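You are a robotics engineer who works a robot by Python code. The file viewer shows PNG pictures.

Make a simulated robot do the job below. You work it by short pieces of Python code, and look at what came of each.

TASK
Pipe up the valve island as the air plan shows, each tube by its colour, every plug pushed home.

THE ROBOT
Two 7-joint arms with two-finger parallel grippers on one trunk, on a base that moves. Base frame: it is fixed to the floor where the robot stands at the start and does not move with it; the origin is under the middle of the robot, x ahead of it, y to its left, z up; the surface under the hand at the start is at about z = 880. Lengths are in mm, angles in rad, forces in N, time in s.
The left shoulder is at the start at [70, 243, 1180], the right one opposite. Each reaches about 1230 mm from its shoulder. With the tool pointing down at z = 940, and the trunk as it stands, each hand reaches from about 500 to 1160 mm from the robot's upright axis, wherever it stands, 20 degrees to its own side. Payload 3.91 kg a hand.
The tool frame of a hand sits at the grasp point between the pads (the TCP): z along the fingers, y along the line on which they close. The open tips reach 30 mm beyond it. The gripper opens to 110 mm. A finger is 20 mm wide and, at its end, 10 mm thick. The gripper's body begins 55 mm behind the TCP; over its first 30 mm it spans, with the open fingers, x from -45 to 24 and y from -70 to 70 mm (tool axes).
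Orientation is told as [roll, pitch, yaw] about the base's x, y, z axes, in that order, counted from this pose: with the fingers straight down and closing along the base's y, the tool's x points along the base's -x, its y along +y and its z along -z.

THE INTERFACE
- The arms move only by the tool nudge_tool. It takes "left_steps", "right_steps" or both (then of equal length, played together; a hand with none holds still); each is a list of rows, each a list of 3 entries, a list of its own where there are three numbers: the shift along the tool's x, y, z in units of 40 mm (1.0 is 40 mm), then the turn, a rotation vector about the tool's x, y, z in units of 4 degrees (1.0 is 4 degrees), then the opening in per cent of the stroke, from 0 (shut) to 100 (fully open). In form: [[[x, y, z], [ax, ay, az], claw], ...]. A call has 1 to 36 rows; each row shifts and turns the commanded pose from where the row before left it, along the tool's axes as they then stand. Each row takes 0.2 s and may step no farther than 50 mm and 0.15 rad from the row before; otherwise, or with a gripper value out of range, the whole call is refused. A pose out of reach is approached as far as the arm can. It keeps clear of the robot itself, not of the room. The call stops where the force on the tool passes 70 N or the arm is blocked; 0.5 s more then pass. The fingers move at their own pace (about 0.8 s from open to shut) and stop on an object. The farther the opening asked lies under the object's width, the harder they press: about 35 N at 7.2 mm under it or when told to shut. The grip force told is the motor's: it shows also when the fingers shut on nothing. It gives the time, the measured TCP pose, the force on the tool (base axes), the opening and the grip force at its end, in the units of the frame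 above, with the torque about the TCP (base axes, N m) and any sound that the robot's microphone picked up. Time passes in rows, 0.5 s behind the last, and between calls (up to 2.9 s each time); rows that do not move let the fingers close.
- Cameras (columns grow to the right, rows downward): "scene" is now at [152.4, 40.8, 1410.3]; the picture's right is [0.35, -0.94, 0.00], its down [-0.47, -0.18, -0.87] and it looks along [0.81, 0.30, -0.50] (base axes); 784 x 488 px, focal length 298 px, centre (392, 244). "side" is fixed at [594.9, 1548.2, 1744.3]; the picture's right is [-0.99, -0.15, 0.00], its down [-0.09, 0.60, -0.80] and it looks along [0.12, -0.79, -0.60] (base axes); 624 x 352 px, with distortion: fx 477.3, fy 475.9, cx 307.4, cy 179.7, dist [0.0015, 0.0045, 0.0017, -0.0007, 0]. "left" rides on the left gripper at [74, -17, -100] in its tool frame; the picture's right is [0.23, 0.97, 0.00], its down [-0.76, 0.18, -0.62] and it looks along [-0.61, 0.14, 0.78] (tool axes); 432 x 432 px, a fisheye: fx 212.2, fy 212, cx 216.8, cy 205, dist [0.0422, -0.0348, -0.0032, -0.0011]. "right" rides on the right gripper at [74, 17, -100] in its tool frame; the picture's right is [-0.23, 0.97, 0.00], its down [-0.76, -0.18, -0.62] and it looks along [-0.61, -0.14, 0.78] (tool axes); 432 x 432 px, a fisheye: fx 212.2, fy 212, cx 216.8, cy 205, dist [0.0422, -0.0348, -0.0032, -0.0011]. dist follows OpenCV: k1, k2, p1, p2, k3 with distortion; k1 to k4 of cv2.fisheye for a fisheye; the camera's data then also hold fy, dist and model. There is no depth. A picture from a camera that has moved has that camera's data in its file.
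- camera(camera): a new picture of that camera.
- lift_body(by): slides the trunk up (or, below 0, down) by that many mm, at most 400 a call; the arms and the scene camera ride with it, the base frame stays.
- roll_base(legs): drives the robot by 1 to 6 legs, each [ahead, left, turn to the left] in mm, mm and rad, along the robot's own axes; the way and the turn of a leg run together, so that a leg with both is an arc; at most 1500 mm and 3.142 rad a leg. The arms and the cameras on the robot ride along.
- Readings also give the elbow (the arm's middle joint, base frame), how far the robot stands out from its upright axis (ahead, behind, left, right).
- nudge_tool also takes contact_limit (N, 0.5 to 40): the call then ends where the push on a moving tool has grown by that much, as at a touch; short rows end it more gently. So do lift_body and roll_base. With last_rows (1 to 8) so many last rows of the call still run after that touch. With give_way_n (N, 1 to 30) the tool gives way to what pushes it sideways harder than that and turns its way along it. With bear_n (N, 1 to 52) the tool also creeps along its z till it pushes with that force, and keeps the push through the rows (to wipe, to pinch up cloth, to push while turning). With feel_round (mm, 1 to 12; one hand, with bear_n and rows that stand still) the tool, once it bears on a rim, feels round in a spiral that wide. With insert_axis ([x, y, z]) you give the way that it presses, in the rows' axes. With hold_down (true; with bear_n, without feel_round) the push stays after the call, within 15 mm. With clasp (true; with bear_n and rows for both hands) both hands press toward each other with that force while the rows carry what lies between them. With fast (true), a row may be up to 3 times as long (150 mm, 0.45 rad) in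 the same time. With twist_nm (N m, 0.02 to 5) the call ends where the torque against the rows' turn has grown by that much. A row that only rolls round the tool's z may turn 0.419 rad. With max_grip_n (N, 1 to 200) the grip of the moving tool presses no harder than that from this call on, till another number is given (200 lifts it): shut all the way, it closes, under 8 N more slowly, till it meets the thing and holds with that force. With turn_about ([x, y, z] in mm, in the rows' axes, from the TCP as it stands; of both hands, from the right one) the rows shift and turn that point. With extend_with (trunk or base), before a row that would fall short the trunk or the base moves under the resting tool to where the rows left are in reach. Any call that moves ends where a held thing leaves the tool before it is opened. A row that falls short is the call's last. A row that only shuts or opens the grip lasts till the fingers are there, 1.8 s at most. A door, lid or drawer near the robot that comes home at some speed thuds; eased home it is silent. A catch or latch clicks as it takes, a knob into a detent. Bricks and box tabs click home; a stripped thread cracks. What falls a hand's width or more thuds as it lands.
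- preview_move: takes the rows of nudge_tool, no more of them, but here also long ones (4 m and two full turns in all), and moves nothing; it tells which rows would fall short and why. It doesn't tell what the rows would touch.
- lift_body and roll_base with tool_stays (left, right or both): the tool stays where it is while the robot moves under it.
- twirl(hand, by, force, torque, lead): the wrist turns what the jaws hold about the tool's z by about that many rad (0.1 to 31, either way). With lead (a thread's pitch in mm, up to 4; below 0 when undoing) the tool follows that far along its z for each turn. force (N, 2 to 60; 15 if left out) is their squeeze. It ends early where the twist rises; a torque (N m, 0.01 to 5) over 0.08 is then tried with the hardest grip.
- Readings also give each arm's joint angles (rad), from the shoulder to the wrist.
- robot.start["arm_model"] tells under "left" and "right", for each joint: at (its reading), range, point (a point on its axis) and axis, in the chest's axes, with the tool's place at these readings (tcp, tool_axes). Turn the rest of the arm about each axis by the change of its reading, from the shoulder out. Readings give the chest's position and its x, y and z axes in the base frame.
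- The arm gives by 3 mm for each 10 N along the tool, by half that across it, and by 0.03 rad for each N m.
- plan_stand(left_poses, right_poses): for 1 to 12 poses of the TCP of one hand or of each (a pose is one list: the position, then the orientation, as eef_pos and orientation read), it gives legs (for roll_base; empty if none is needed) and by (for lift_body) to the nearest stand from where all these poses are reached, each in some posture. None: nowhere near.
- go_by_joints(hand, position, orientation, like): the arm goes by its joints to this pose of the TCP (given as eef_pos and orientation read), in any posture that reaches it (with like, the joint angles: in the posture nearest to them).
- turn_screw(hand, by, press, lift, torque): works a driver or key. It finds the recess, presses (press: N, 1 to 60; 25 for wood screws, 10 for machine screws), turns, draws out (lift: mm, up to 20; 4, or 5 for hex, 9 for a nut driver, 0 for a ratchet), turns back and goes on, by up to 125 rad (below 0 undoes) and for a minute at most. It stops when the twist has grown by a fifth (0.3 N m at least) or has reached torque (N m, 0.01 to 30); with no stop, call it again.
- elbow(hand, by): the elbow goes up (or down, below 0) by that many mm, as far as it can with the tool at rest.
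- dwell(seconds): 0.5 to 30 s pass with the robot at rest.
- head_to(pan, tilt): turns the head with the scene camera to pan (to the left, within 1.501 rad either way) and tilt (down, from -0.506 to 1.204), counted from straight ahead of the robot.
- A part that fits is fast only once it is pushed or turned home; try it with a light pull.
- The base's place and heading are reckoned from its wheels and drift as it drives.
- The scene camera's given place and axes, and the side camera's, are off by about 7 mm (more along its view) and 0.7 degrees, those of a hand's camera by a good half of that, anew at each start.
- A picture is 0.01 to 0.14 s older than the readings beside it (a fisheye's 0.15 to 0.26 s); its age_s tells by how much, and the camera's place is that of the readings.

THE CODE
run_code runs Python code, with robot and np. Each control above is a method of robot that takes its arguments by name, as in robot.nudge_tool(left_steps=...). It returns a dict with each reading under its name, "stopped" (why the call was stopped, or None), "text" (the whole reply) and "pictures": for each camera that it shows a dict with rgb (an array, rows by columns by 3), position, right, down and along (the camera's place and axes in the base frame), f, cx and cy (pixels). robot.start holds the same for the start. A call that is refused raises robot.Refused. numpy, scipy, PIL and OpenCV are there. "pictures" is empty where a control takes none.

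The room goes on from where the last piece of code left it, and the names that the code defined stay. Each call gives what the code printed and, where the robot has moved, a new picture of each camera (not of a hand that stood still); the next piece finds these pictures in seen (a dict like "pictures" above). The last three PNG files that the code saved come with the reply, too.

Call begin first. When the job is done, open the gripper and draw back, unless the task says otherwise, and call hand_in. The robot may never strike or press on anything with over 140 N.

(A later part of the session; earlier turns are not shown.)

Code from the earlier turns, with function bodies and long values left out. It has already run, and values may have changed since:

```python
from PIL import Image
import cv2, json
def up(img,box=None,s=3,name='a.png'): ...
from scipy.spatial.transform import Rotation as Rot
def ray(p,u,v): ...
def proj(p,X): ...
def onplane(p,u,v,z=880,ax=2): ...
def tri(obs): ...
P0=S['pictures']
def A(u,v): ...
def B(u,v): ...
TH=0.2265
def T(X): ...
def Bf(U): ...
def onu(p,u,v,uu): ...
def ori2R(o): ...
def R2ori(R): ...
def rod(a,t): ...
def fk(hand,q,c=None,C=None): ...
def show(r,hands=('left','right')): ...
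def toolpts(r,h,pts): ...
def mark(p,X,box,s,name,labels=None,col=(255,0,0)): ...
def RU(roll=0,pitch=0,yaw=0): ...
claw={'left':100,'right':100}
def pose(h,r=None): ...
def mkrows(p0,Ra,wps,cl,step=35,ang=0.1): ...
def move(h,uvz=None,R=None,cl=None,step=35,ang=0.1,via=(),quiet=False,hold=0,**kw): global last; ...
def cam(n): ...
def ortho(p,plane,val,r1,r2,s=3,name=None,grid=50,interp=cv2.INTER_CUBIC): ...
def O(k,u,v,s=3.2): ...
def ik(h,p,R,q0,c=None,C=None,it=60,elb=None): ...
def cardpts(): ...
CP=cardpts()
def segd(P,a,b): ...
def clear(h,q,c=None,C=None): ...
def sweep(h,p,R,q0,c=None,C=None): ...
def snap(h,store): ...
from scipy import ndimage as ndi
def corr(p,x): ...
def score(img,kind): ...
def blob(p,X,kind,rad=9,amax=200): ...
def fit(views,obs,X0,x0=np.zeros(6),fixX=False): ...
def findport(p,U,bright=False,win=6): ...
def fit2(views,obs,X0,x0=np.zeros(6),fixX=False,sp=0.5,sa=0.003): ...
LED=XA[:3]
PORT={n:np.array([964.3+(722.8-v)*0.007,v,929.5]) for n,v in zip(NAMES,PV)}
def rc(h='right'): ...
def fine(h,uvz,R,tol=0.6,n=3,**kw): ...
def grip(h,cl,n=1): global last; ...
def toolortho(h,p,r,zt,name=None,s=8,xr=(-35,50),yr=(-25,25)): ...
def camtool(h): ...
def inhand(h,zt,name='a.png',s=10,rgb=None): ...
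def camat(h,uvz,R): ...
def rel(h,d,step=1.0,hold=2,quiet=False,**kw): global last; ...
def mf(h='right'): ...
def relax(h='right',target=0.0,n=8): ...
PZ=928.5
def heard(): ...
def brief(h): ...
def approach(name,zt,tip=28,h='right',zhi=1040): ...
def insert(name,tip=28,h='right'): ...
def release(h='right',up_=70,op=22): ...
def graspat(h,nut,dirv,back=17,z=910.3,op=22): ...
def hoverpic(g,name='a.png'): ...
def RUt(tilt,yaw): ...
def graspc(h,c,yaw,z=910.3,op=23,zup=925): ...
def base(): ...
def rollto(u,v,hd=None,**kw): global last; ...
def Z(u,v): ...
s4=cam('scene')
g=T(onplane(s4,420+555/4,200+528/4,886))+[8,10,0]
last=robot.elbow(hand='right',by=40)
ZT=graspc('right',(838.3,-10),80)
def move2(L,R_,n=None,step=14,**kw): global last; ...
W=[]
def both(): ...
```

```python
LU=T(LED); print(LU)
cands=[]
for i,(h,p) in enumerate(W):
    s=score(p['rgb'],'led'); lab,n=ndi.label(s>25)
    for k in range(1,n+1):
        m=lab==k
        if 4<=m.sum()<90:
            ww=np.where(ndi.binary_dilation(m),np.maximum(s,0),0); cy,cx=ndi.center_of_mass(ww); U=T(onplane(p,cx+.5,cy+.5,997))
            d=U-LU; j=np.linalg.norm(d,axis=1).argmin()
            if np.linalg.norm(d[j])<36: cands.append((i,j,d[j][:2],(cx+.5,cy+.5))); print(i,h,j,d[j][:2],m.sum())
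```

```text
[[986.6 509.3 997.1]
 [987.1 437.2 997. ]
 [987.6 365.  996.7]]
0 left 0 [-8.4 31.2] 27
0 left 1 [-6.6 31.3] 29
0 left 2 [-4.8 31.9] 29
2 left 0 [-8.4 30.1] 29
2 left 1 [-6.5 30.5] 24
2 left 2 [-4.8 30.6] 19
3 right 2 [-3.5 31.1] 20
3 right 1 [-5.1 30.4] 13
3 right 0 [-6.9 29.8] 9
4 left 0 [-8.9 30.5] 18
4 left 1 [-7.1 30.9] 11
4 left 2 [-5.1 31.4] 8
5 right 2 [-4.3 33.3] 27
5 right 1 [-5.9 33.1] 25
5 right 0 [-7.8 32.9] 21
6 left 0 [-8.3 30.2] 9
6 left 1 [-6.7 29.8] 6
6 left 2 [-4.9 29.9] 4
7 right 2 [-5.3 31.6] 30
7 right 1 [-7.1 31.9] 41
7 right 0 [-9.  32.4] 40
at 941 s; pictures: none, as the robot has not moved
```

```python
A_=np.array([LU[j][:2] for i,j,d,_ in cands]); B_=np.array([LU[j][:2]+d for i,j,d,_ in cands])
ca,cb=A_.mean(0),B_.mean(0); H=(A_-ca).T@(B_-cb); dth=np.arctan2(H[0,1]-H[1,0],H[0,0]+H[1,1]); print(np.degrees(dth),cb-ca)
R2=Rot.from_euler('z',dth).as_matrix()
def drift(U): return (np.asarray(U,float)-np.r_[ca,0])@R2.T+np.r_[cb,0]
PORTb={n:Bf(drift(v)) for n,v in PORT.items()}; CPb=Bf(drift(CP)); LED=Bf(drift(LU))
PORT_OLD=dict(PORT); TH=TH+dth; RT=Rot.from_euler('z',TH).as_matrix()
PORT={n:T(v) for n,v in PORTb.items()}; CP=T(CPb); RI=RU(0,0,180.4)
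print({n:v.round(1).tolist() for n,v in PORT.items()}); print(CP[:,0].max(),CP[:,1].min(),CP[:,1].max())
ims=[]
for k in (2,4,7):
    im=ortho(W[k][1],'z',929.5,(360,760),(890,1000),3.8,grid=50)
    for n,v in PORT.items():
        if 360<v[1]<760: cv2.drawMarker(im,(int((760-v[1])*3.8),int((1000-(v[0]-20))*3.8)),(255,255,255),cv2.MARKER_CROSS,9,1)
    ims.append(im)
Image.fromarray(np.vstack(ims)).save('a.png')
show(last)
```

```text
1.4153448694523583 [-6.5 31.2]
{'OUT': [969.1, 729.6, 929.5], 'UP': [969.5, 668.6, 929.5], 'DOWN': [969.8, 624.7, 929.5], 'P': [970.2, 569.8, 929.5], '1A': [970.5, 534.1, 929.5], '1B': [970.7, 497.9, 929.5], '2A': [971.0, 461.7, 929.5], '2B': [971.2, 425.8, 929.5], '3A': [971.5, 389.6, 929.5], '3B': [971.7, 353.5, 929.5], 'STOP': [972.2, 295.5, 929.5], 'CLAMP': [972.6, 230.3, 929.5]}
875.8137145717997 280.8191339919939 704.8191339919939
t 940.9 stopped: None
  left uvz [ 970.9  765.4 1159.4] ori(deg,table) [   0.    -0.1 -161.3] F [-0.  -0.1  0.5] w 11.7 gf 34.8 elb [ 616.3 1104.  1484.1] q [1.56, 1.133, -1.833, 1.972, 1.449, -1.321, -1.951]
  right uvz [ 960.3  516.6 1131. ] ori(deg,table) [ -0.1   0.1 168.4] F [-0.3 -0.1 -0.5] w 11.8 gf 34.6 elb [ 875.7   36.5 1476.3] q [1.552, 0.257, -1.871, 1.751, 1.485, -1.269, -1.436]
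at 941 s; pictures: a.png
```

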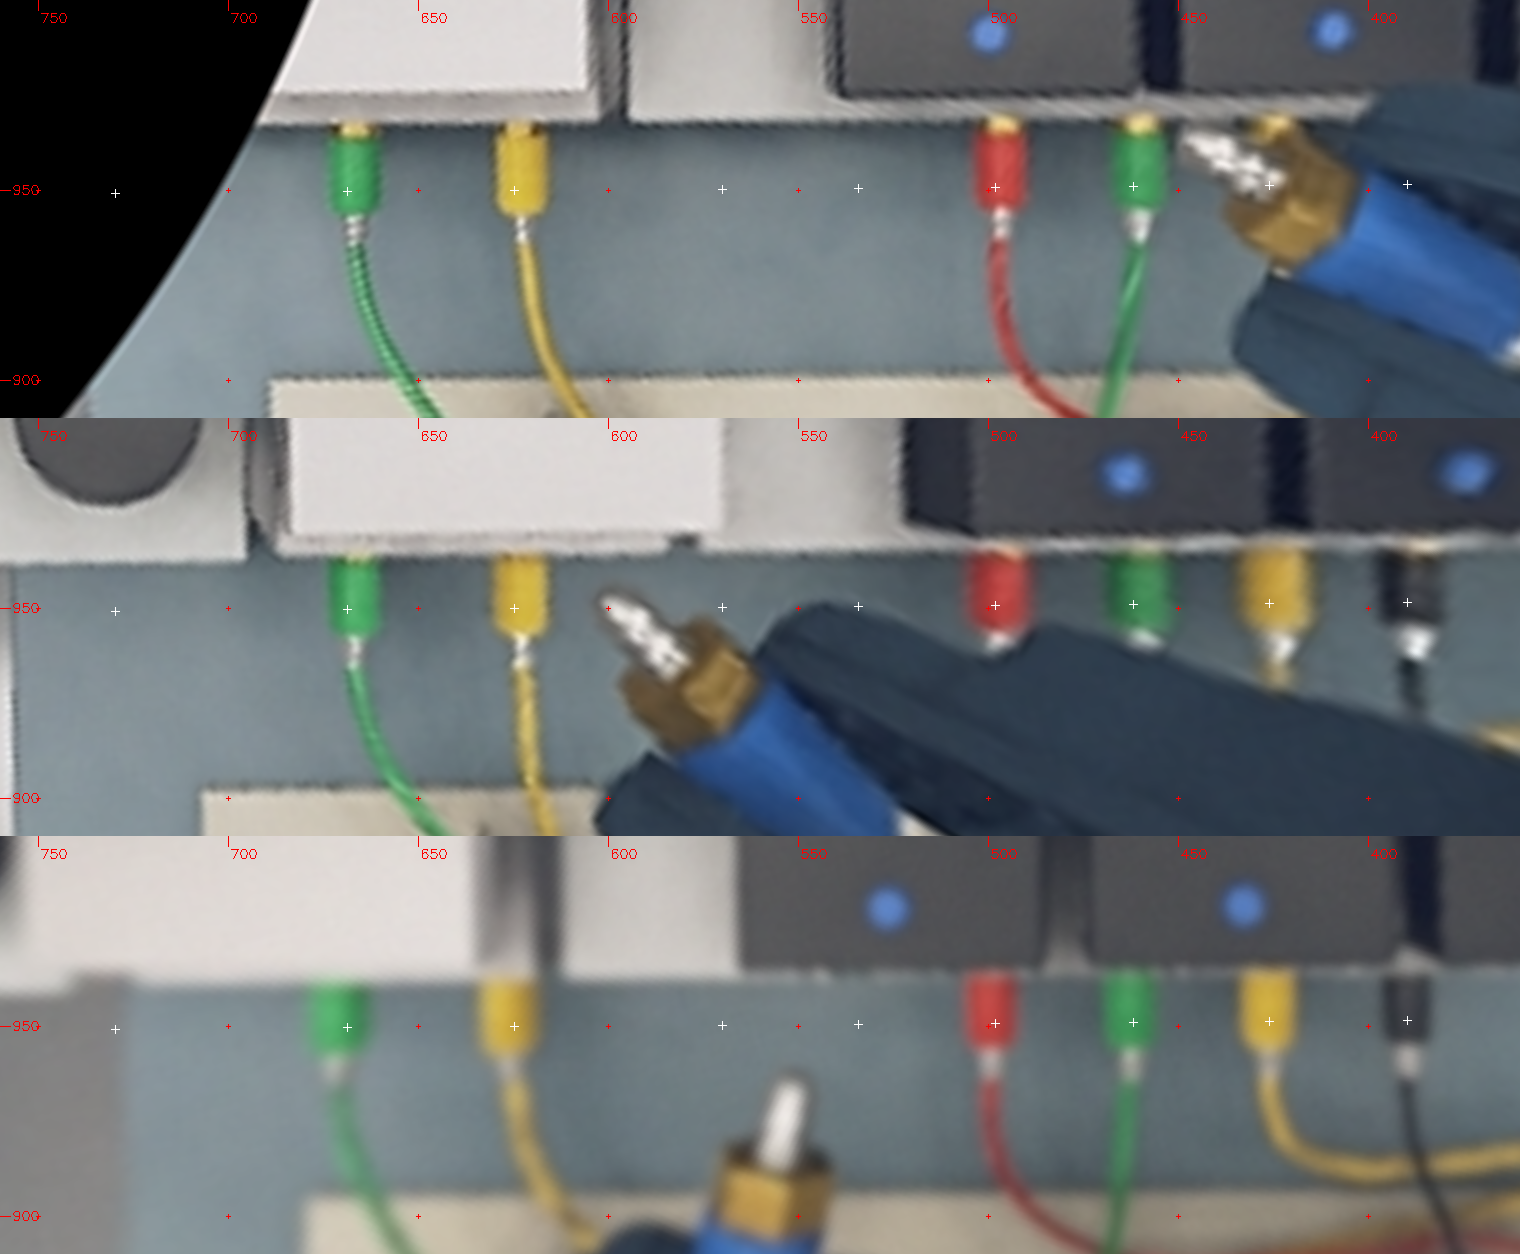

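```python
PORT['P'][1]+=0.6; PORT['OUT'][1]-=1.3
move2(([940,800,1090],RU(0,0,-170)),([932,570,1060],RI))
inhand('right',ZT,'b.png')
ok=approach('P',ZT,tip=30)
if ok: ok=insert('P',tip=30)
if ok: release()
inhand('left',23.3,'a.png')
```

```text
t 944.0 stopped: None
  left uvz [ 938.   801.7 1092.5] ori(deg,table) [   0.1   -0.1 -170. ] F [-0.3 -0.4 -0.3] w 11.7 gf 35.1 elb [ 583.3 1117.6 1457.7] q [1.443, 1.192, -1.834, 1.977, 1.358, -1.239, -2.131]
  right uvz [ 932.   569.1 1058.2] ori(deg,table) [   0.2    0.  -179.3] F [ 0.6  0.2 -0.2] w 11.8 gf 35.0 elb [ 879.9   96.1 1427.7] q [1.464, 0.148, -1.911, 1.677, 1.41, -1.23, -1.583]
clear (np.float64(71.55024386747115), array([ 890. ,  105.6, 1410.6]))
t 948.6 stopped: None
  right uvz [930.2 570.1 954.4] ori(deg,table) [  -0.3   -0.1 -180. ] F [-0.2  0.1 -0.3] w 11.8 gf 35.2 elb [ 867.4  112.4 1360.9] q [1.344, 0.115, -1.972, 1.566, 1.318, -1.147, -1.6]
clear (np.float64(36.02995347263152), array([ 879.5,  118.6, 1357.6]))
t 949.9 stopped: None
  right uvz [934.3 570.8 955. ] ori(deg,table) [  -0.3   -0.3 -179.6] F [0.8 0.4 0.6] w 11.8 gf 34.8 elb [ 869.1  113.1 1362.9] q [1.346, 0.115, -1.965, 1.553, 1.328, -1.148, -1.621]
  uvz [939.6 572.4 957.5] F [-2.5 -0.5  0. ] w 11.8 STOP 
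  uvz [939.8 572.  958. ] F [-6.8 -0.2 -0.7] w 11.8  
  uvz [939.8 572.1 958. ] F [-9.9 -1.7  0.3] w 11.8  
  uvz [939.6 571.1 957.5] F [-15.3  -0.8   2.7] w 11.8  
blocked at depth -0.5937619155290577
at 956 s; pictures: scene, right, left, side, b.png, a.png
```

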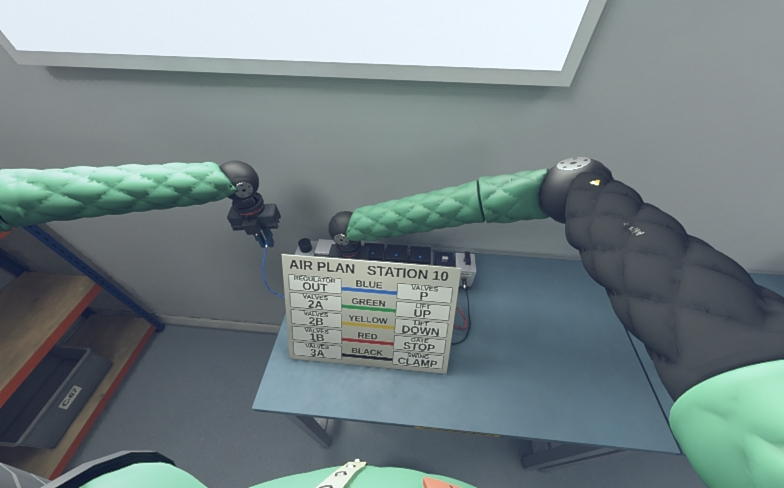

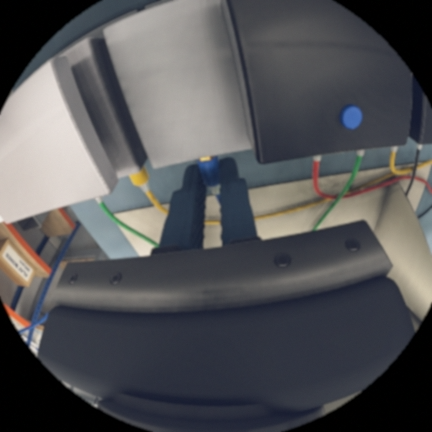

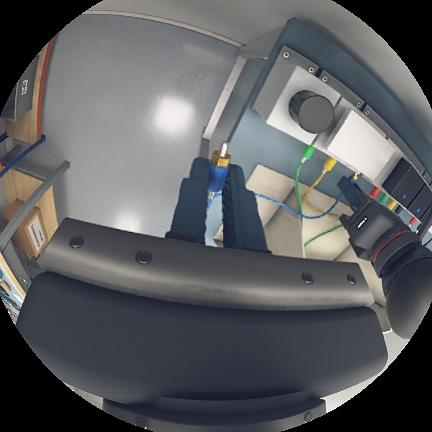

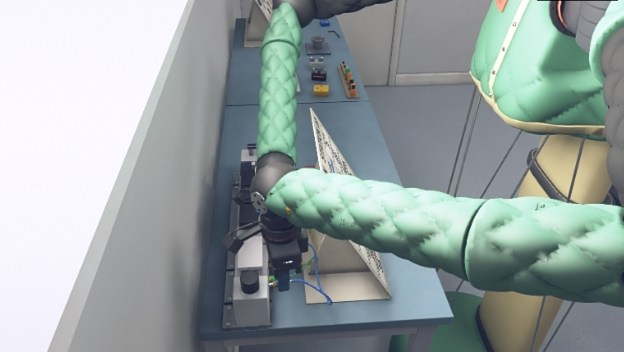

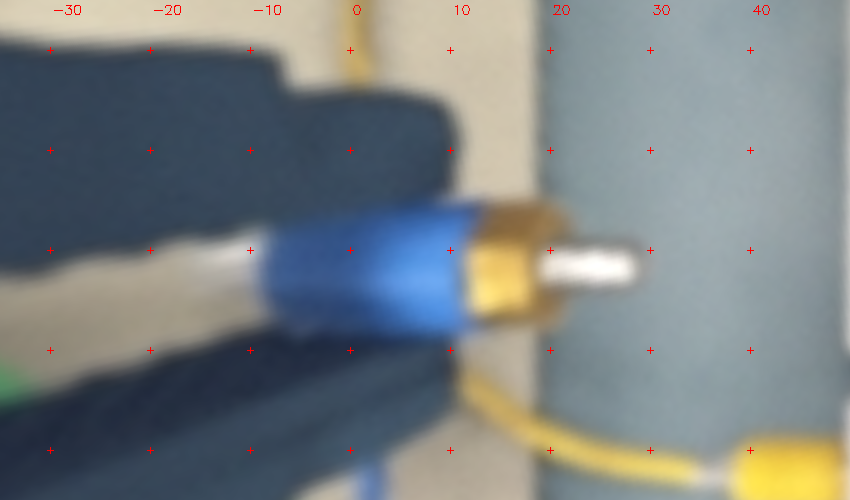

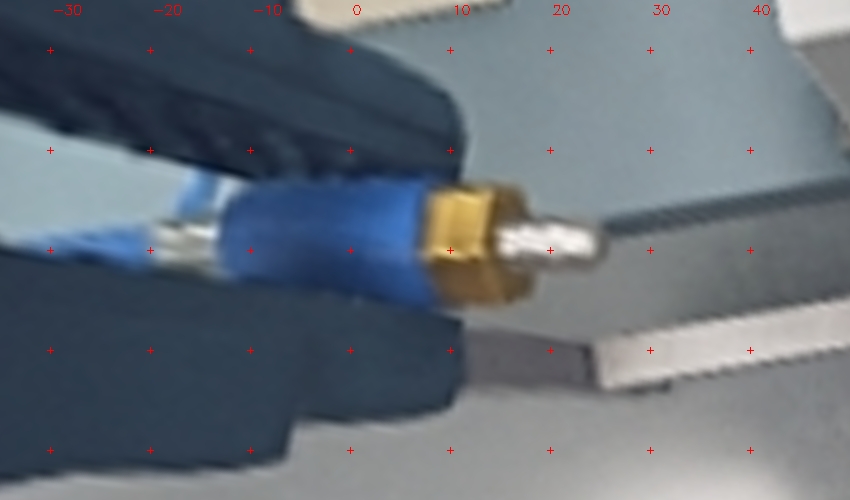

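```python
rel('right',[-9,0,0],step=1.5,hold=3)
rel('right',[0,-1.3,-4.4],step=1.5,hold=3)
p=T(last['right_eef_pos']); e=np.array([0,PORT['P'][1]-p[1],PZ+ZT-0.5-p[2]]); print(e)
if np.linalg.norm(e)>1.2: rel('right',0.6*e,hold=3)
ok=insert('P',tip=30)
if ok: release()
```

```text
uvz [935.  570.2 955.7] F [-0.2  0.1 -0. ] w 11.8  
  uvz [934.9 569.3 949.7] F [ 0.1 -0.2 -0.3] w 11.8  
[0.  1.2 3.6]
  uvz [933.7 570.2 953.2] F [ 0.1 -0.2  0. ] w 11.8  
  uvz [941.8 569.4 952.1] F [ 0.3 -0.2 -0.9] w 11.8 STOP 
  uvz [941.8 569.6 952.1] F [-1.2 -2.6 -1. ] w 11.8  
  uvz [942.  569.4 952.1] F [-3.  -2.  -0.9] w 11.8  
  uvz [941.9 569.2 952.3] F [-4.8 -1.8 -1. ] w 11.8  
  uvz [943.5 569.9 951.6] F [-6.1  0.2 -1.5] w 11.8  
  uvz [943.  570.  951.8] F [-9.4 -0.7  1.5] w 11.8  
  uvz [945.2 569.9 953.1] F [-11.5  -1.3   1.3] w 11.8  
  uvz [947.  569.7 952.4] F [-8.9 -0.4  1.4] w 11.8  HEARD snap
  uvz [949.3 569.7 951.8] F [-8.7 -0.4 -0.9] w 11.8  
  uvz [949.6 569.7 951.8] F [-11.8  -0.8   1.9] w 11.8  
  uvz [949.7 569.7 951.9] F [-15.3  -1.    0.1] w 11.8  
  uvz [949.8 569.7 952. ] F [-20.5  -0.4   0.3] w 11.8  
snapped True depth 9.584385883590357
  uvz [949.6 569.5 951.7] F [-3.6  2.8 -4.4] w 11.8  
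  uvz [949.5 569.6 951.6] F [-0.3  2.9 -2.8] w 11.8  
  uvz [949.4 569.6 951.6] F [-1.   2.7  0.4] w 11.8  
  uvz [949.4 569.7 951.5] F [-1.5  0.5  1.8] w 11.8  
  uvz [949.3 569.7 951.5] F [1.6 0.7 1.3] w 11.8  
  uvz [949.4 569.7 951.6] F [-0.4  0.4 -0.7] w 11.8  
pull
  uvz [949.3 569.7 951.5] F [ 4.7  0.8 -1.9] w 11.8  
back
  uvz [949.4 569.9 951.5] F [-0.6 -2.3  1.7] w 11.8  
  uvz [949.4 569.9 951.5] F [-1.2 -3.4  2.1] w 11.8  
  uvz [949.4 569.8 951.6] F [-0.9 -0.8 -0.9] w 11.8  
t 991.0 stopped: None
  right uvz [949.8 569.7 952. ] ori(deg,table) [  -0.1   -0.2 -179.5] F [-0.7 -0.6 -0.1] w 24.5 gf 0.0 elb [ 865.6  112.3 1356. ] q [1.333, 0.115, -1.95, 1.522, 1.326, -1.157, -1.653]
t 994.3 stopped: None
  right uvz [ 945.5  569.6 1021.6] ori(deg,table) [  -0.1   -0.2 -179.5] F [-0.9 -0.4 -1.3] w 24.5 gf 0.1 elb [ 877.5   98.3 1396.3] q [1.405, 0.143, -1.906, 1.613, 1.372, -1.218, -1.623]
at 994 s; pictures: scene, right, side
```

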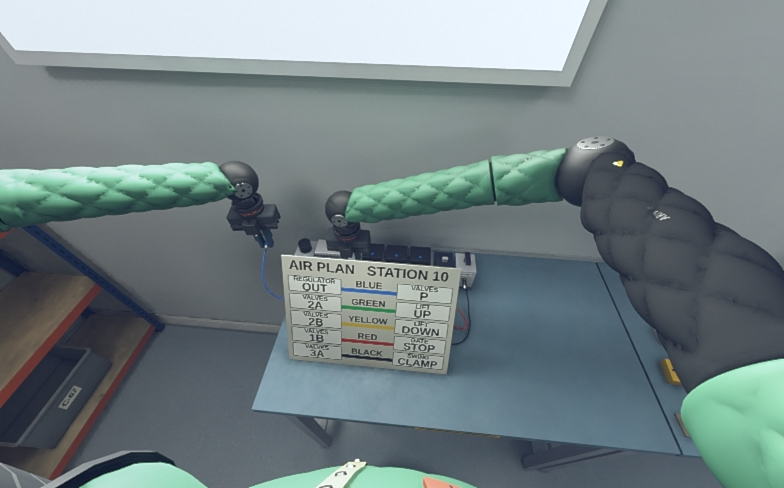

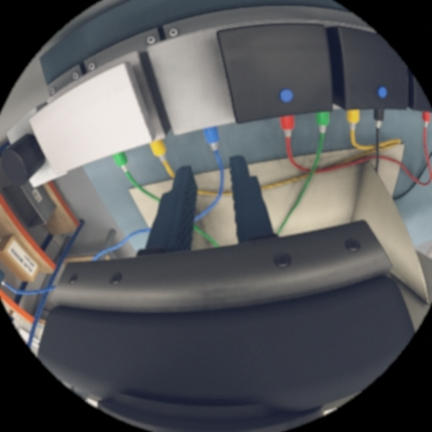

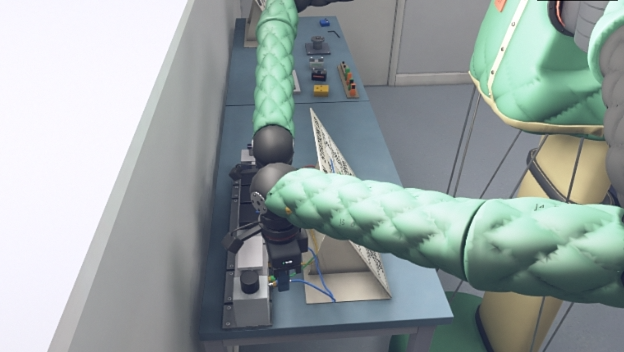

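```python
move('right',[945,560,1120],RI,quiet=True)
move('right',[930,200,1180],RU(0,0,120),ang=0.12)
move('left',[935,740,1060],RI,step=12); print(clear('left',last['left_joint angles']))
ZL=23.3
ok=approach('OUT',ZL-0.5,tip=25.5,h='left')
if ok:
    p=T(last['left_eef_pos']); e=np.array([0,PORT['OUT'][1]-p[1],PZ+ZL-0.5-p[2]]); print(e)
    if np.linalg.norm(e)>1.2: rel('left',0.6*e,hold=3)
    ok=insert('OUT',tip=25.5,h='left')
if ok: release('left')
```

```text
t 998.8 stopped: None
  right uvz [ 930.5  201.4 1177. ] ori(deg,table) [ -0.3   0.1 120.1] F [-0.  -0.1  0.2] w 24.5 gf 0.1 elb [ 722.2 -247.  1487.5] q [1.602, 0.864, -1.84, 2.091, 1.452, -1.344, -0.866]
t 1000.6 stopped: None
  left uvz [ 935.3  739.8 1062.7] ori(deg,table) [   0.2    0.1 -179.3] F [-0.4 -1.5 -0.5] w 11.7 gf 35.2 elb [ 618.4 1098.6 1430.9] q [1.401, 1.114, -1.819, 1.997, 1.319, -1.234, -2.185]
(np.float64(96.53574878024668), array([ 629.4, 1098.9, 1426.2]))
clear (np.float64(77.57195588661757), array([ 642.6, 1090.5, 1414.8]))
t 1005.6 stopped: None
  left uvz [935.2 727.9 949.7] ori(deg,table) [  -0.3   -0.1 -179.9] F [ 0.2 -0.   0.1] w 11.7 gf 34.5 elb [ 646.1 1070.6 1380.3] q [1.278, 1.023, -1.869, 1.883, 1.215, -1.108, -2.157]
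clear (np.float64(40.88063903231645), array([ 659.1, 1072.7, 1377.6]))
t 1006.8 stopped: None
  left uvz [937.1 728.6 952.4] ori(deg,table) [   0.3   -0.1 -179.4] F [ 0.   0.2 -0.7] w 11.7 gf 34.8 elb [ 646.7 1072.7 1381.9] q [1.278, 1.021, -1.864, 1.876, 1.227, -1.105, -2.161]
[ 0.  -0.3 -1.1]
  uvz [944.4 728.  951.3] F [-0.5  1.2 -1.4] w 11.7 STOP 
  uvz [944.9 727.8 951.2] F [-3.9  3.2  2. ] w 11.7  
  uvz [944.2 728.5 952. ] F [-4.1  1.4 -0.2] w 11.7  
  uvz [945.5 727.8 951.6] F [-5.1  2.9  0.3] w 11.7  
  uvz [945.9 728.  951.6] F [-6.2  1.4  0.2] w 11.7  
  uvz [946.5 728.8 951.9] F [-8.4 -1.1 -0.2] w 11.7  
  uvz [946.5 727.  952.6] F [-11.    1.4   1.2] w 11.7  
  uvz [946.7 727.1 952.6] F [-11.7   1.2   0.8] w 11.7  
  uvz [950.1 728.3 951.4] F [-8.2 -1.3 -2. ] w 11.7  HEARD snap
  uvz [952.1 728.5 951. ] F [-11.4   1.    1. ] w 11.7  
  uvz [952.2 728.5 951.1] F [-15.9   0.7   2. ] w 11.7  
  uvz [952.3 728.6 951.2] F [-21.9   0.9   2.5] w 11.7  
snapped True depth 8.671281591667707
  uvz [952.  728.7 950.9] F [-2.  -1.8 -6.2] w 11.7  
  uvz [952.  728.6 950.9] F [-2.3 -1.7 -4.2] w 11.7  
  uvz [951.9 728.6 950.8] F [-1.5  0.9 -1.2] w 11.7  
  uvz [951.8 728.6 950.7] F [1.8 1.8 1.5] w 11.7  
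  uvz [951.9 728.6 950.8] F [-0.4  0.7 -0.8] w 11.7  
pull
  uvz [951.7 728.7 950.7] F [ 5.5 -1.2 -2. ] w 11.7  
  uvz [951.6 728.7 950.6] F [ 5.3 -1.2  0. ] w 11.7  
back
  uvz [951.7 728.6 950.7] F [-0.5  0.9  2.4] w 11.7  
  uvz [951.8 728.7 950.8] F [-0.8 -1.1 -0.9] w 11.7  
t 1035.2 stopped: None
  left uvz [951.3 729.4 951.4] ori(deg,table) [   0.1   -0.2 -179.6] F [-0.   0.2  0.3] w 24.6 gf 0.0 elb [ 650.4 1070.2 1378.6] q [1.274, 1.011, -1.85, 1.848, 1.241, -1.11, -2.187]
t 1038.4 stopped: None
  left uvz [ 949.7  728.7 1023. ] ori(deg,table) [  -0.1    0.2 -179.6] F [-0.1 -0.2  0.2] w 24.6 gf 0.0 elb [ 639.  1084.3 1408.8] q [1.342, 1.056, -1.815, 1.932, 1.281, -1.197, -2.18]
at 1038 s; pictures: scene, right, left, side
```

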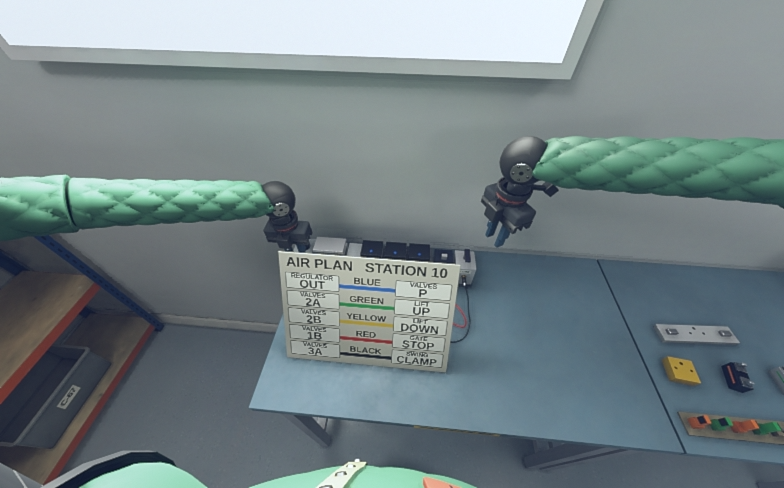

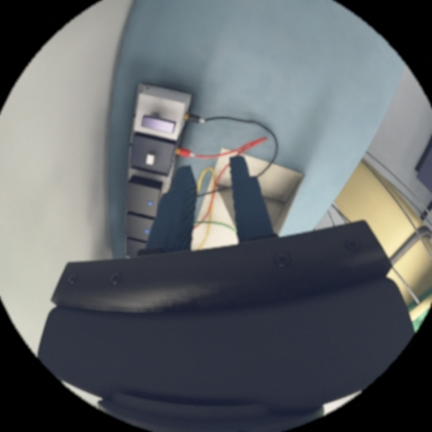

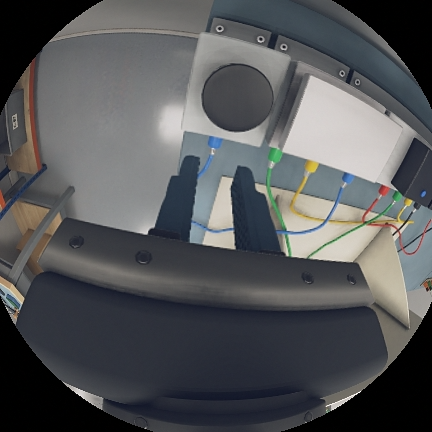

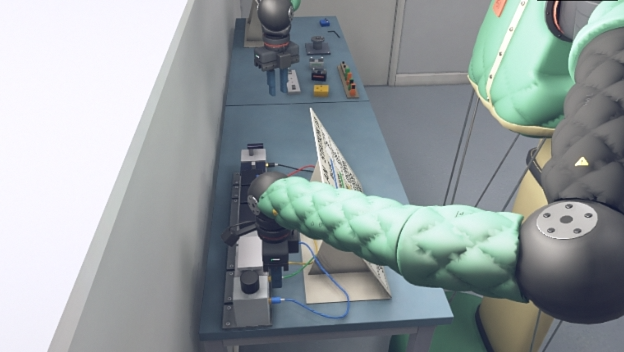

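```python
move('right',[760,-150,1280],RU(0,0,90),cl=100,quiet=True)
move('left',[955,720,1110],RI,cl=100,quiet=True)
F=[]
move('left',[972,640,1110],RU(0,0,-90),ang=0.14,quiet=True)
for v in (630,520,390,310,190):
    move('left',[972,v,1070],RU(0,0,-90),quiet=True,step=25); robot.dwell(seconds=0.5); F.append((v+74,rc('left'))); print(round(clear('left',last['left_joint angles'])[0]))
ims=[ortho(p,'z',929.5,(v-75,v+75),(915,990),6,grid=10) for v,p in F]
blank=np.zeros_like(ims[0])
Image.fromarray(np.vstack([np.hstack(ims[0:2]),np.hstack(ims[2:4]),np.hstack([ims[4],blank])])).save('a.png')
```

```text
110
118
121
123
125
at 1057 s; pictures: scene, right, left, side, a.png
```

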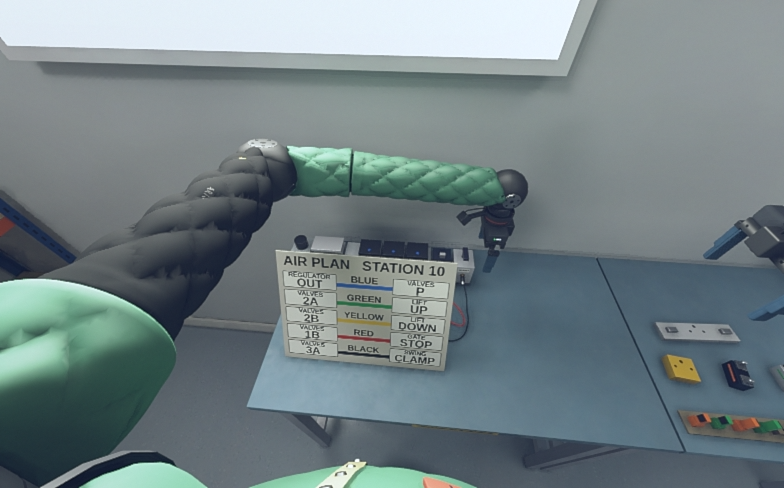

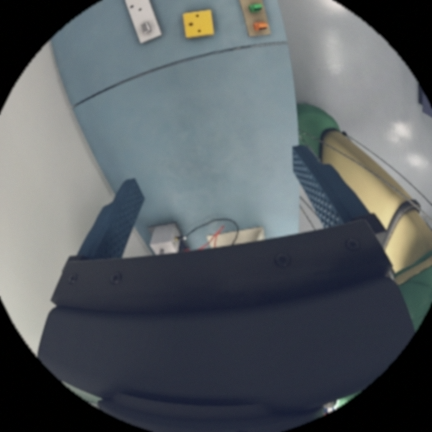

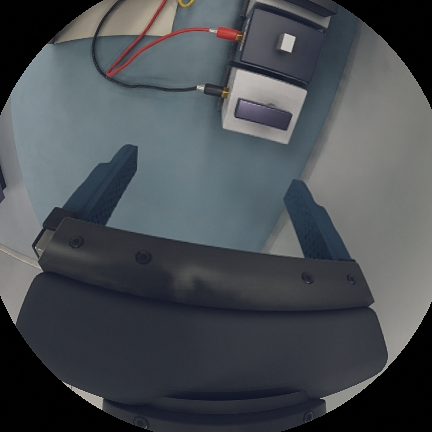

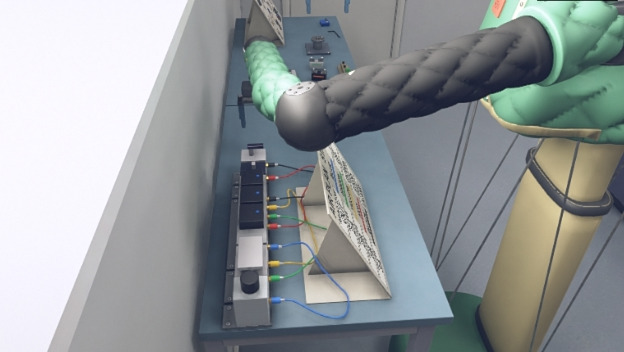

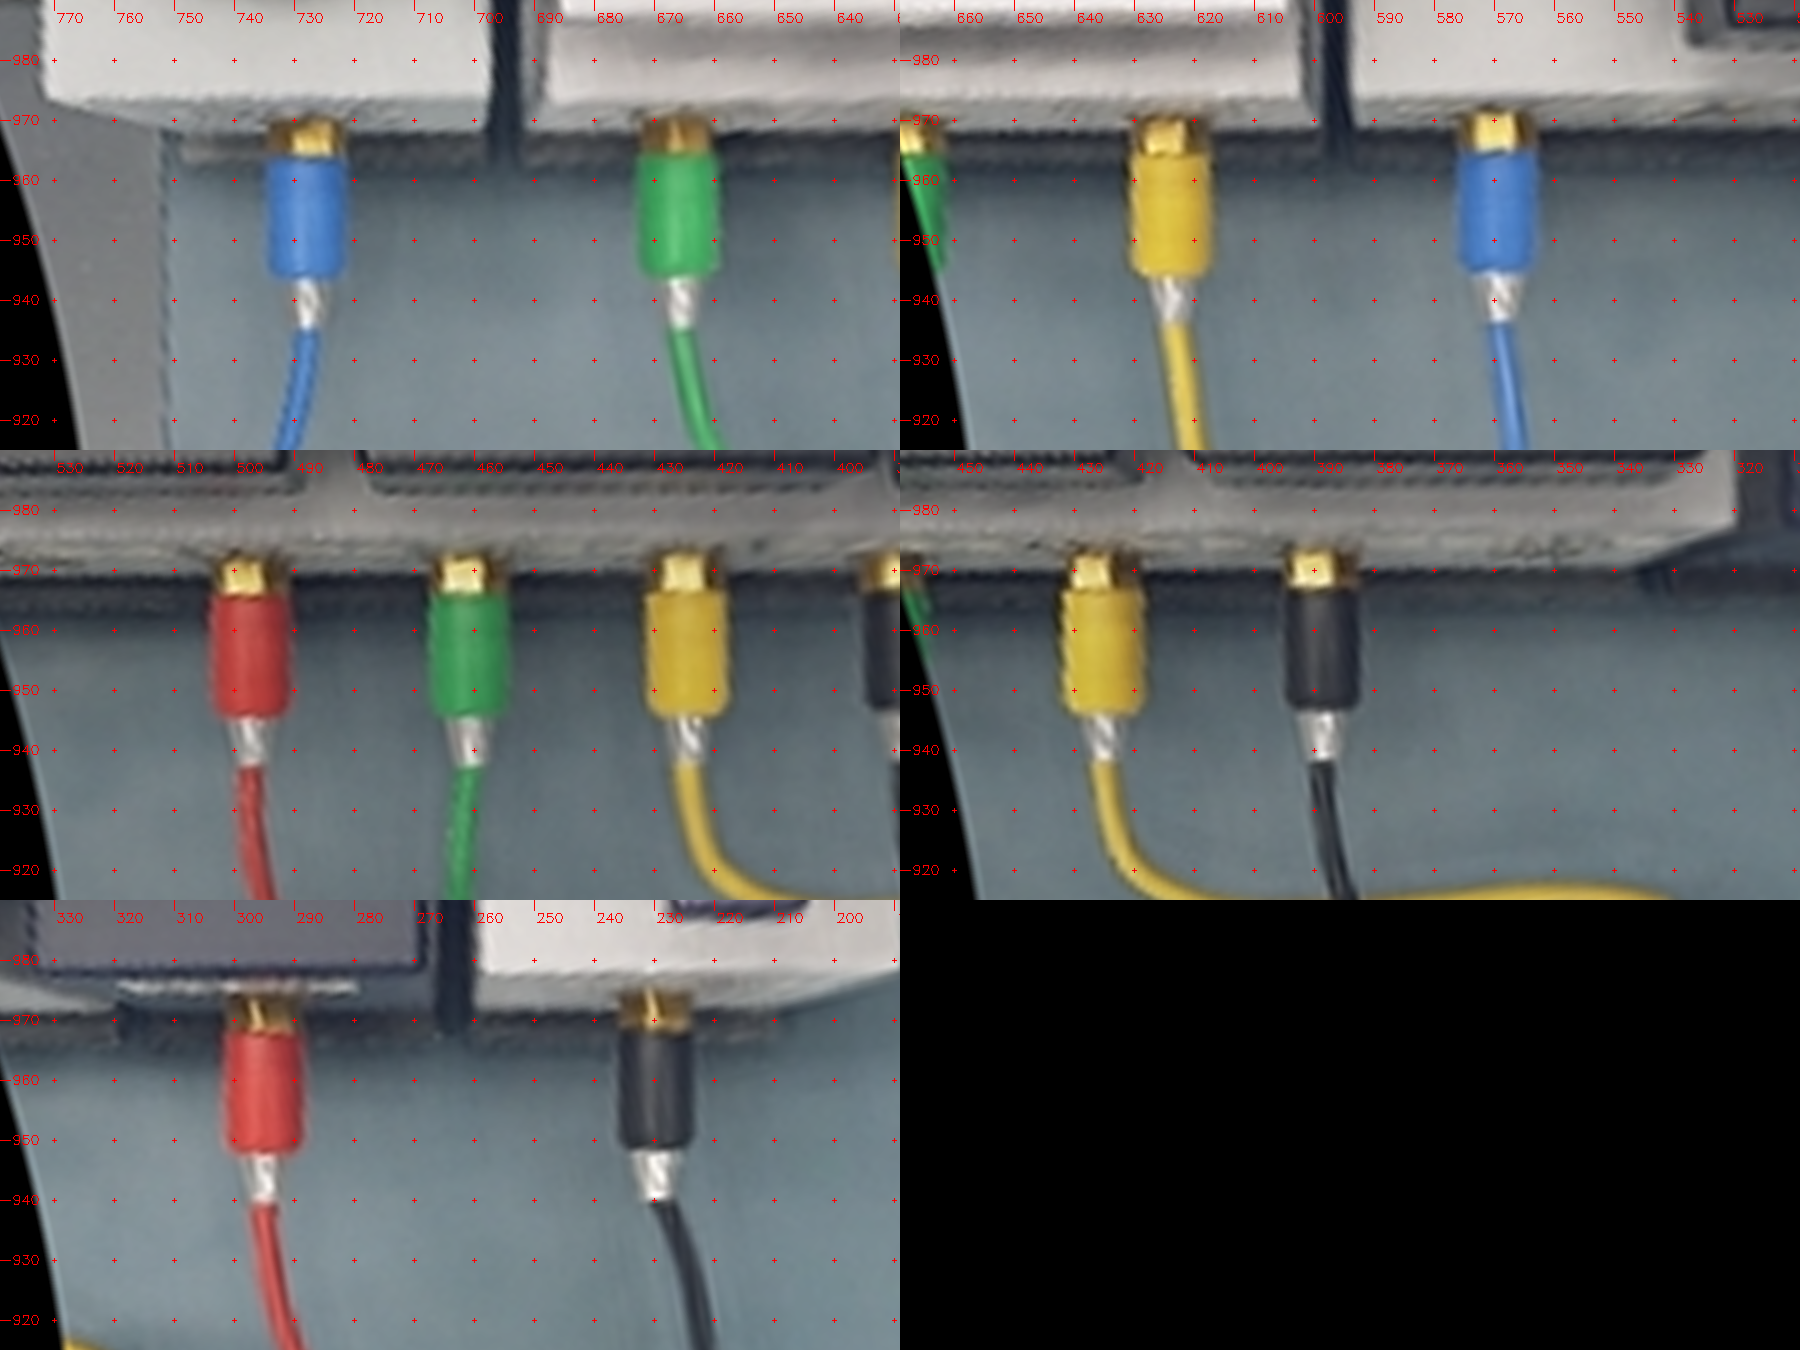

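```python
move('left',[960,260,1150],RU(0,0,-60),quiet=True)
G=[]
for v in (330,480,660):
    move('left',[945,v,1110],RU(0,0,0),quiet=True,ang=0.14,step=25); robot.dwell(seconds=0.5); G.append(rc('left'))
ims=[ortho(G[2],'u',969.5,(540,770),(895,975),6,grid=0),ortho(G[1],'u',971,(360,590),(895,975),6,grid=0),ortho(G[0],'u',972,(190,420),(895,975),6,grid=0)]
Image.fromarray(np.vstack(ims)).save('a.png')
move('left',[930,700,1260],RU(0,0,0),quiet=True)
move('left',[640,930,1350],RU(0,0,0))
move('right',[660,-200,1350],RU(0,0,60))
robot.dwell(seconds=3)
sN=cam('side')['rgb']
a=np.hstack([P0['side']['rgb'][0:345,180:460],sN[0:345,180:460]]); up(a,None,3,'b.png')
```

```text
t 1070.2 stopped: None
  left uvz [ 642.   931.1 1350.9] ori(deg,table) [ 0.3 -0.2  0.2] F [-0.  -0.1 -0.4] w 109.8 gf 0.1 elb [ 186.  1147.8 1501.4] q [1.503, 1.95, -1.358, 2.461, 1.696, -1.642, 0.529]
t 1072.4 stopped: None
  right uvz [ 656.6 -203.4 1349.6] ori(deg,table) [ 0.1 -0.2 60.2] F [-0.4  0.  -0.1] w 109.5 gf 0.1 elb [ 191.3 -375.1 1441.2] q [1.822, 1.925, -1.62, 2.349, 1.642, -1.763, -0.627]
at 1075 s; pictures: scene, right, left, side, a.png, b.png
```

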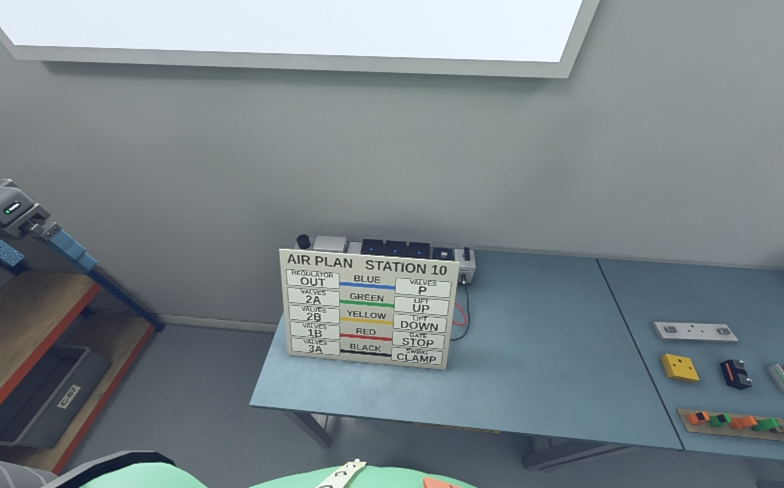

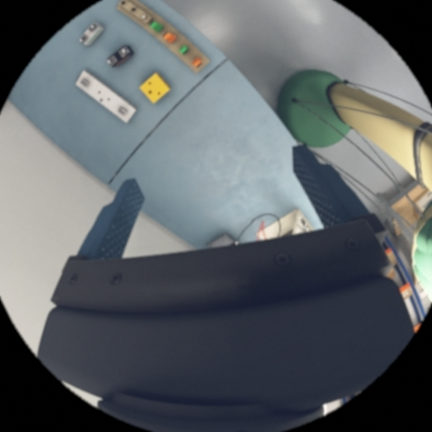

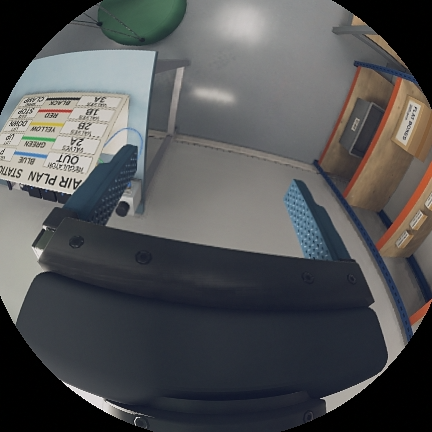

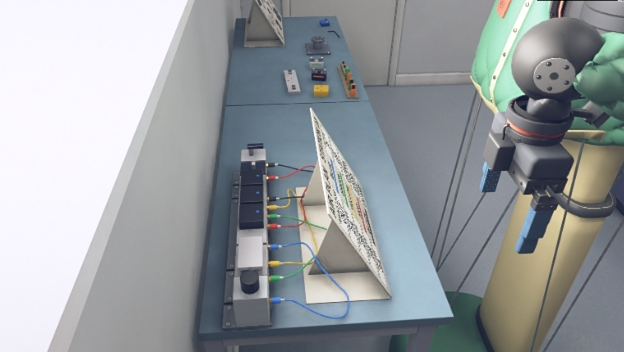

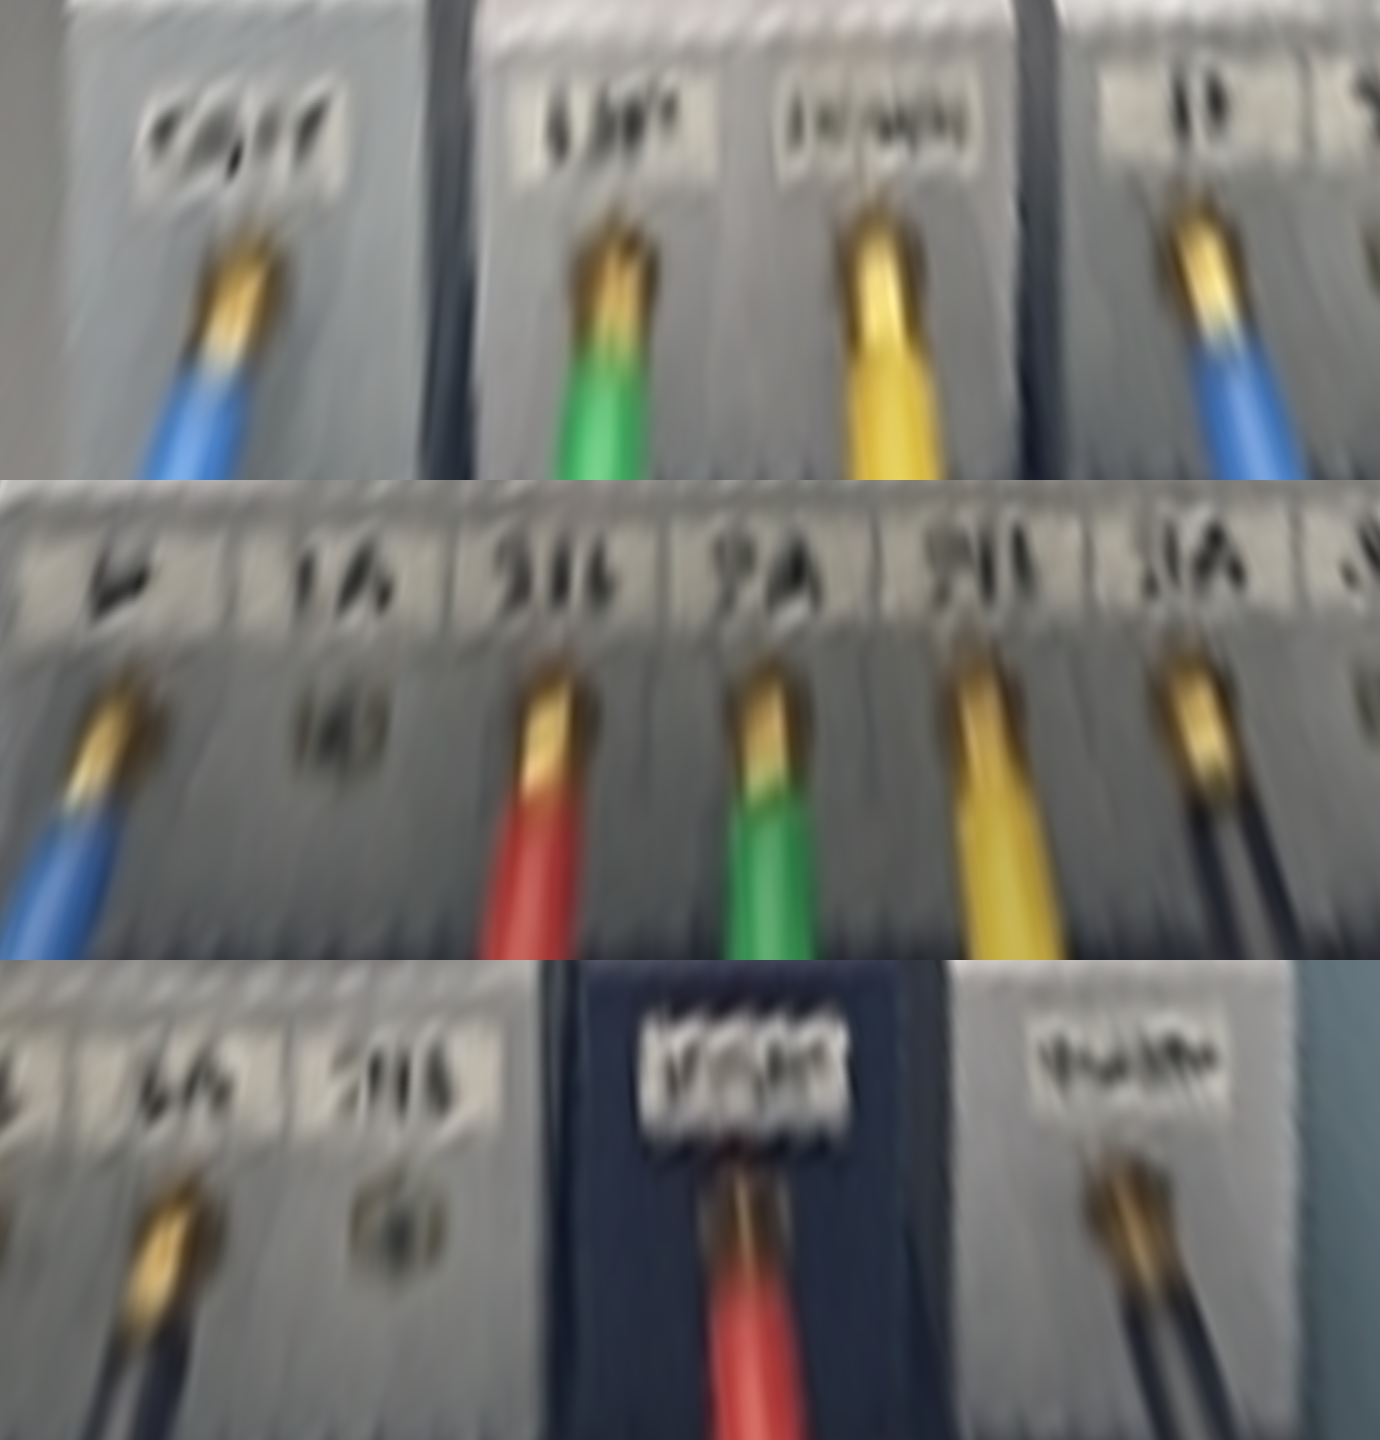

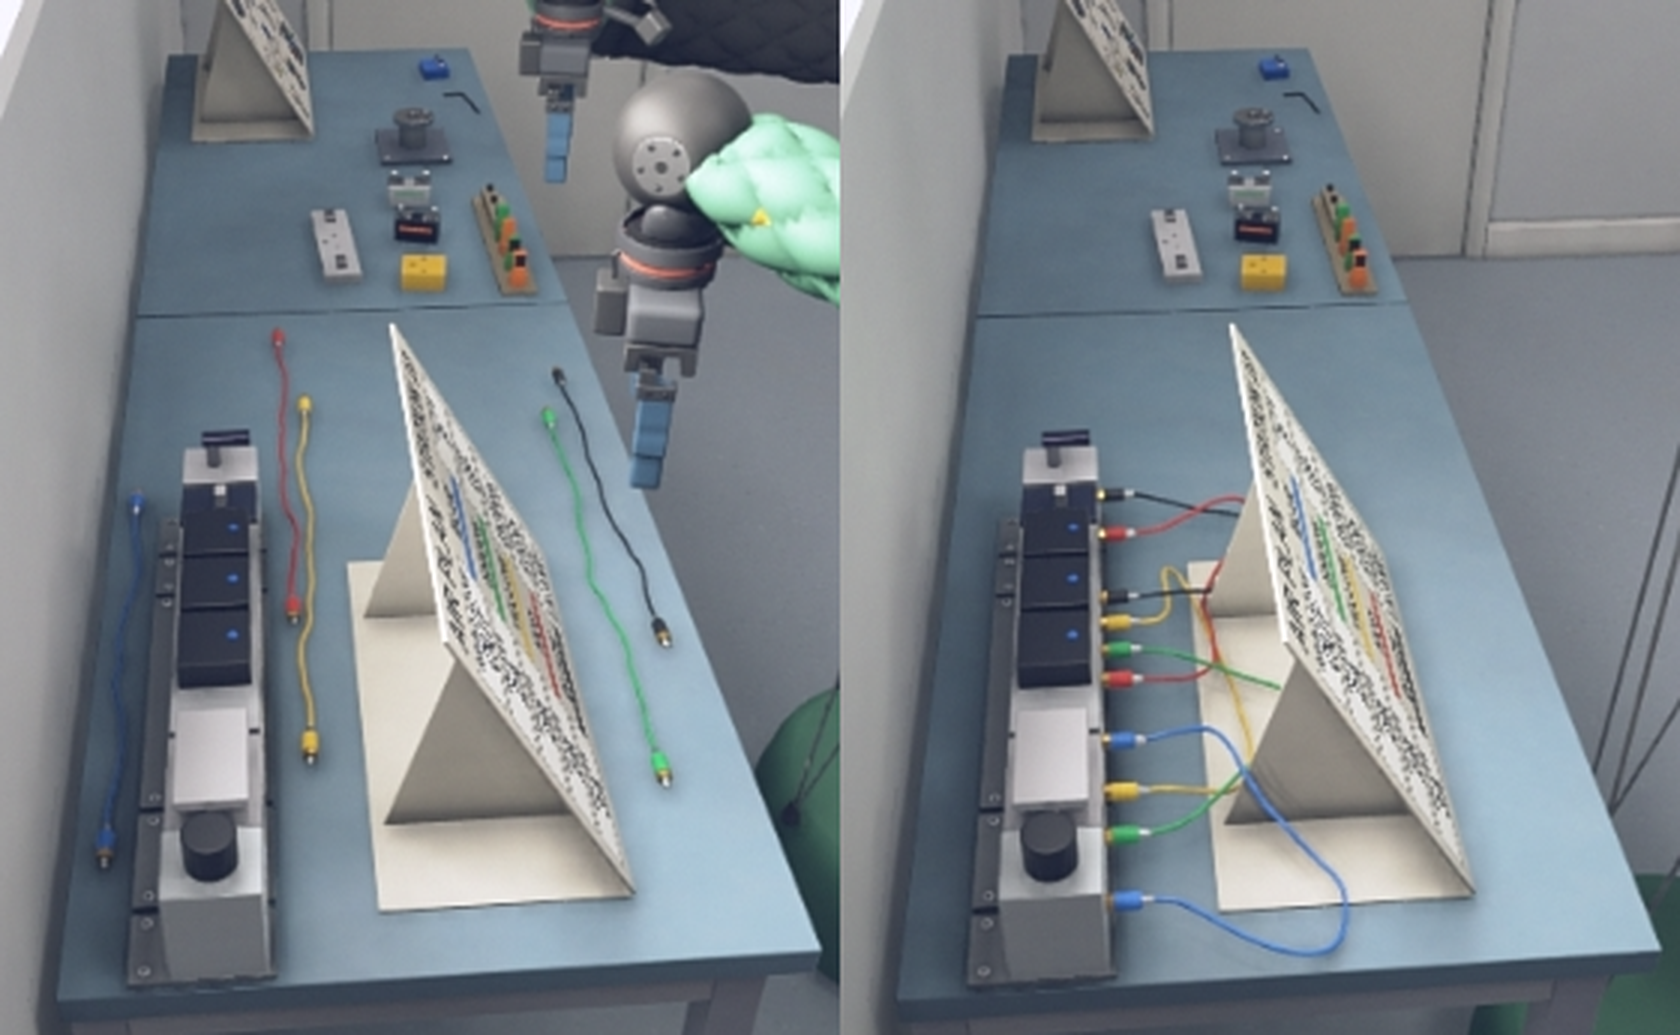

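Request:
hand_in()

```text
Handed in.
```

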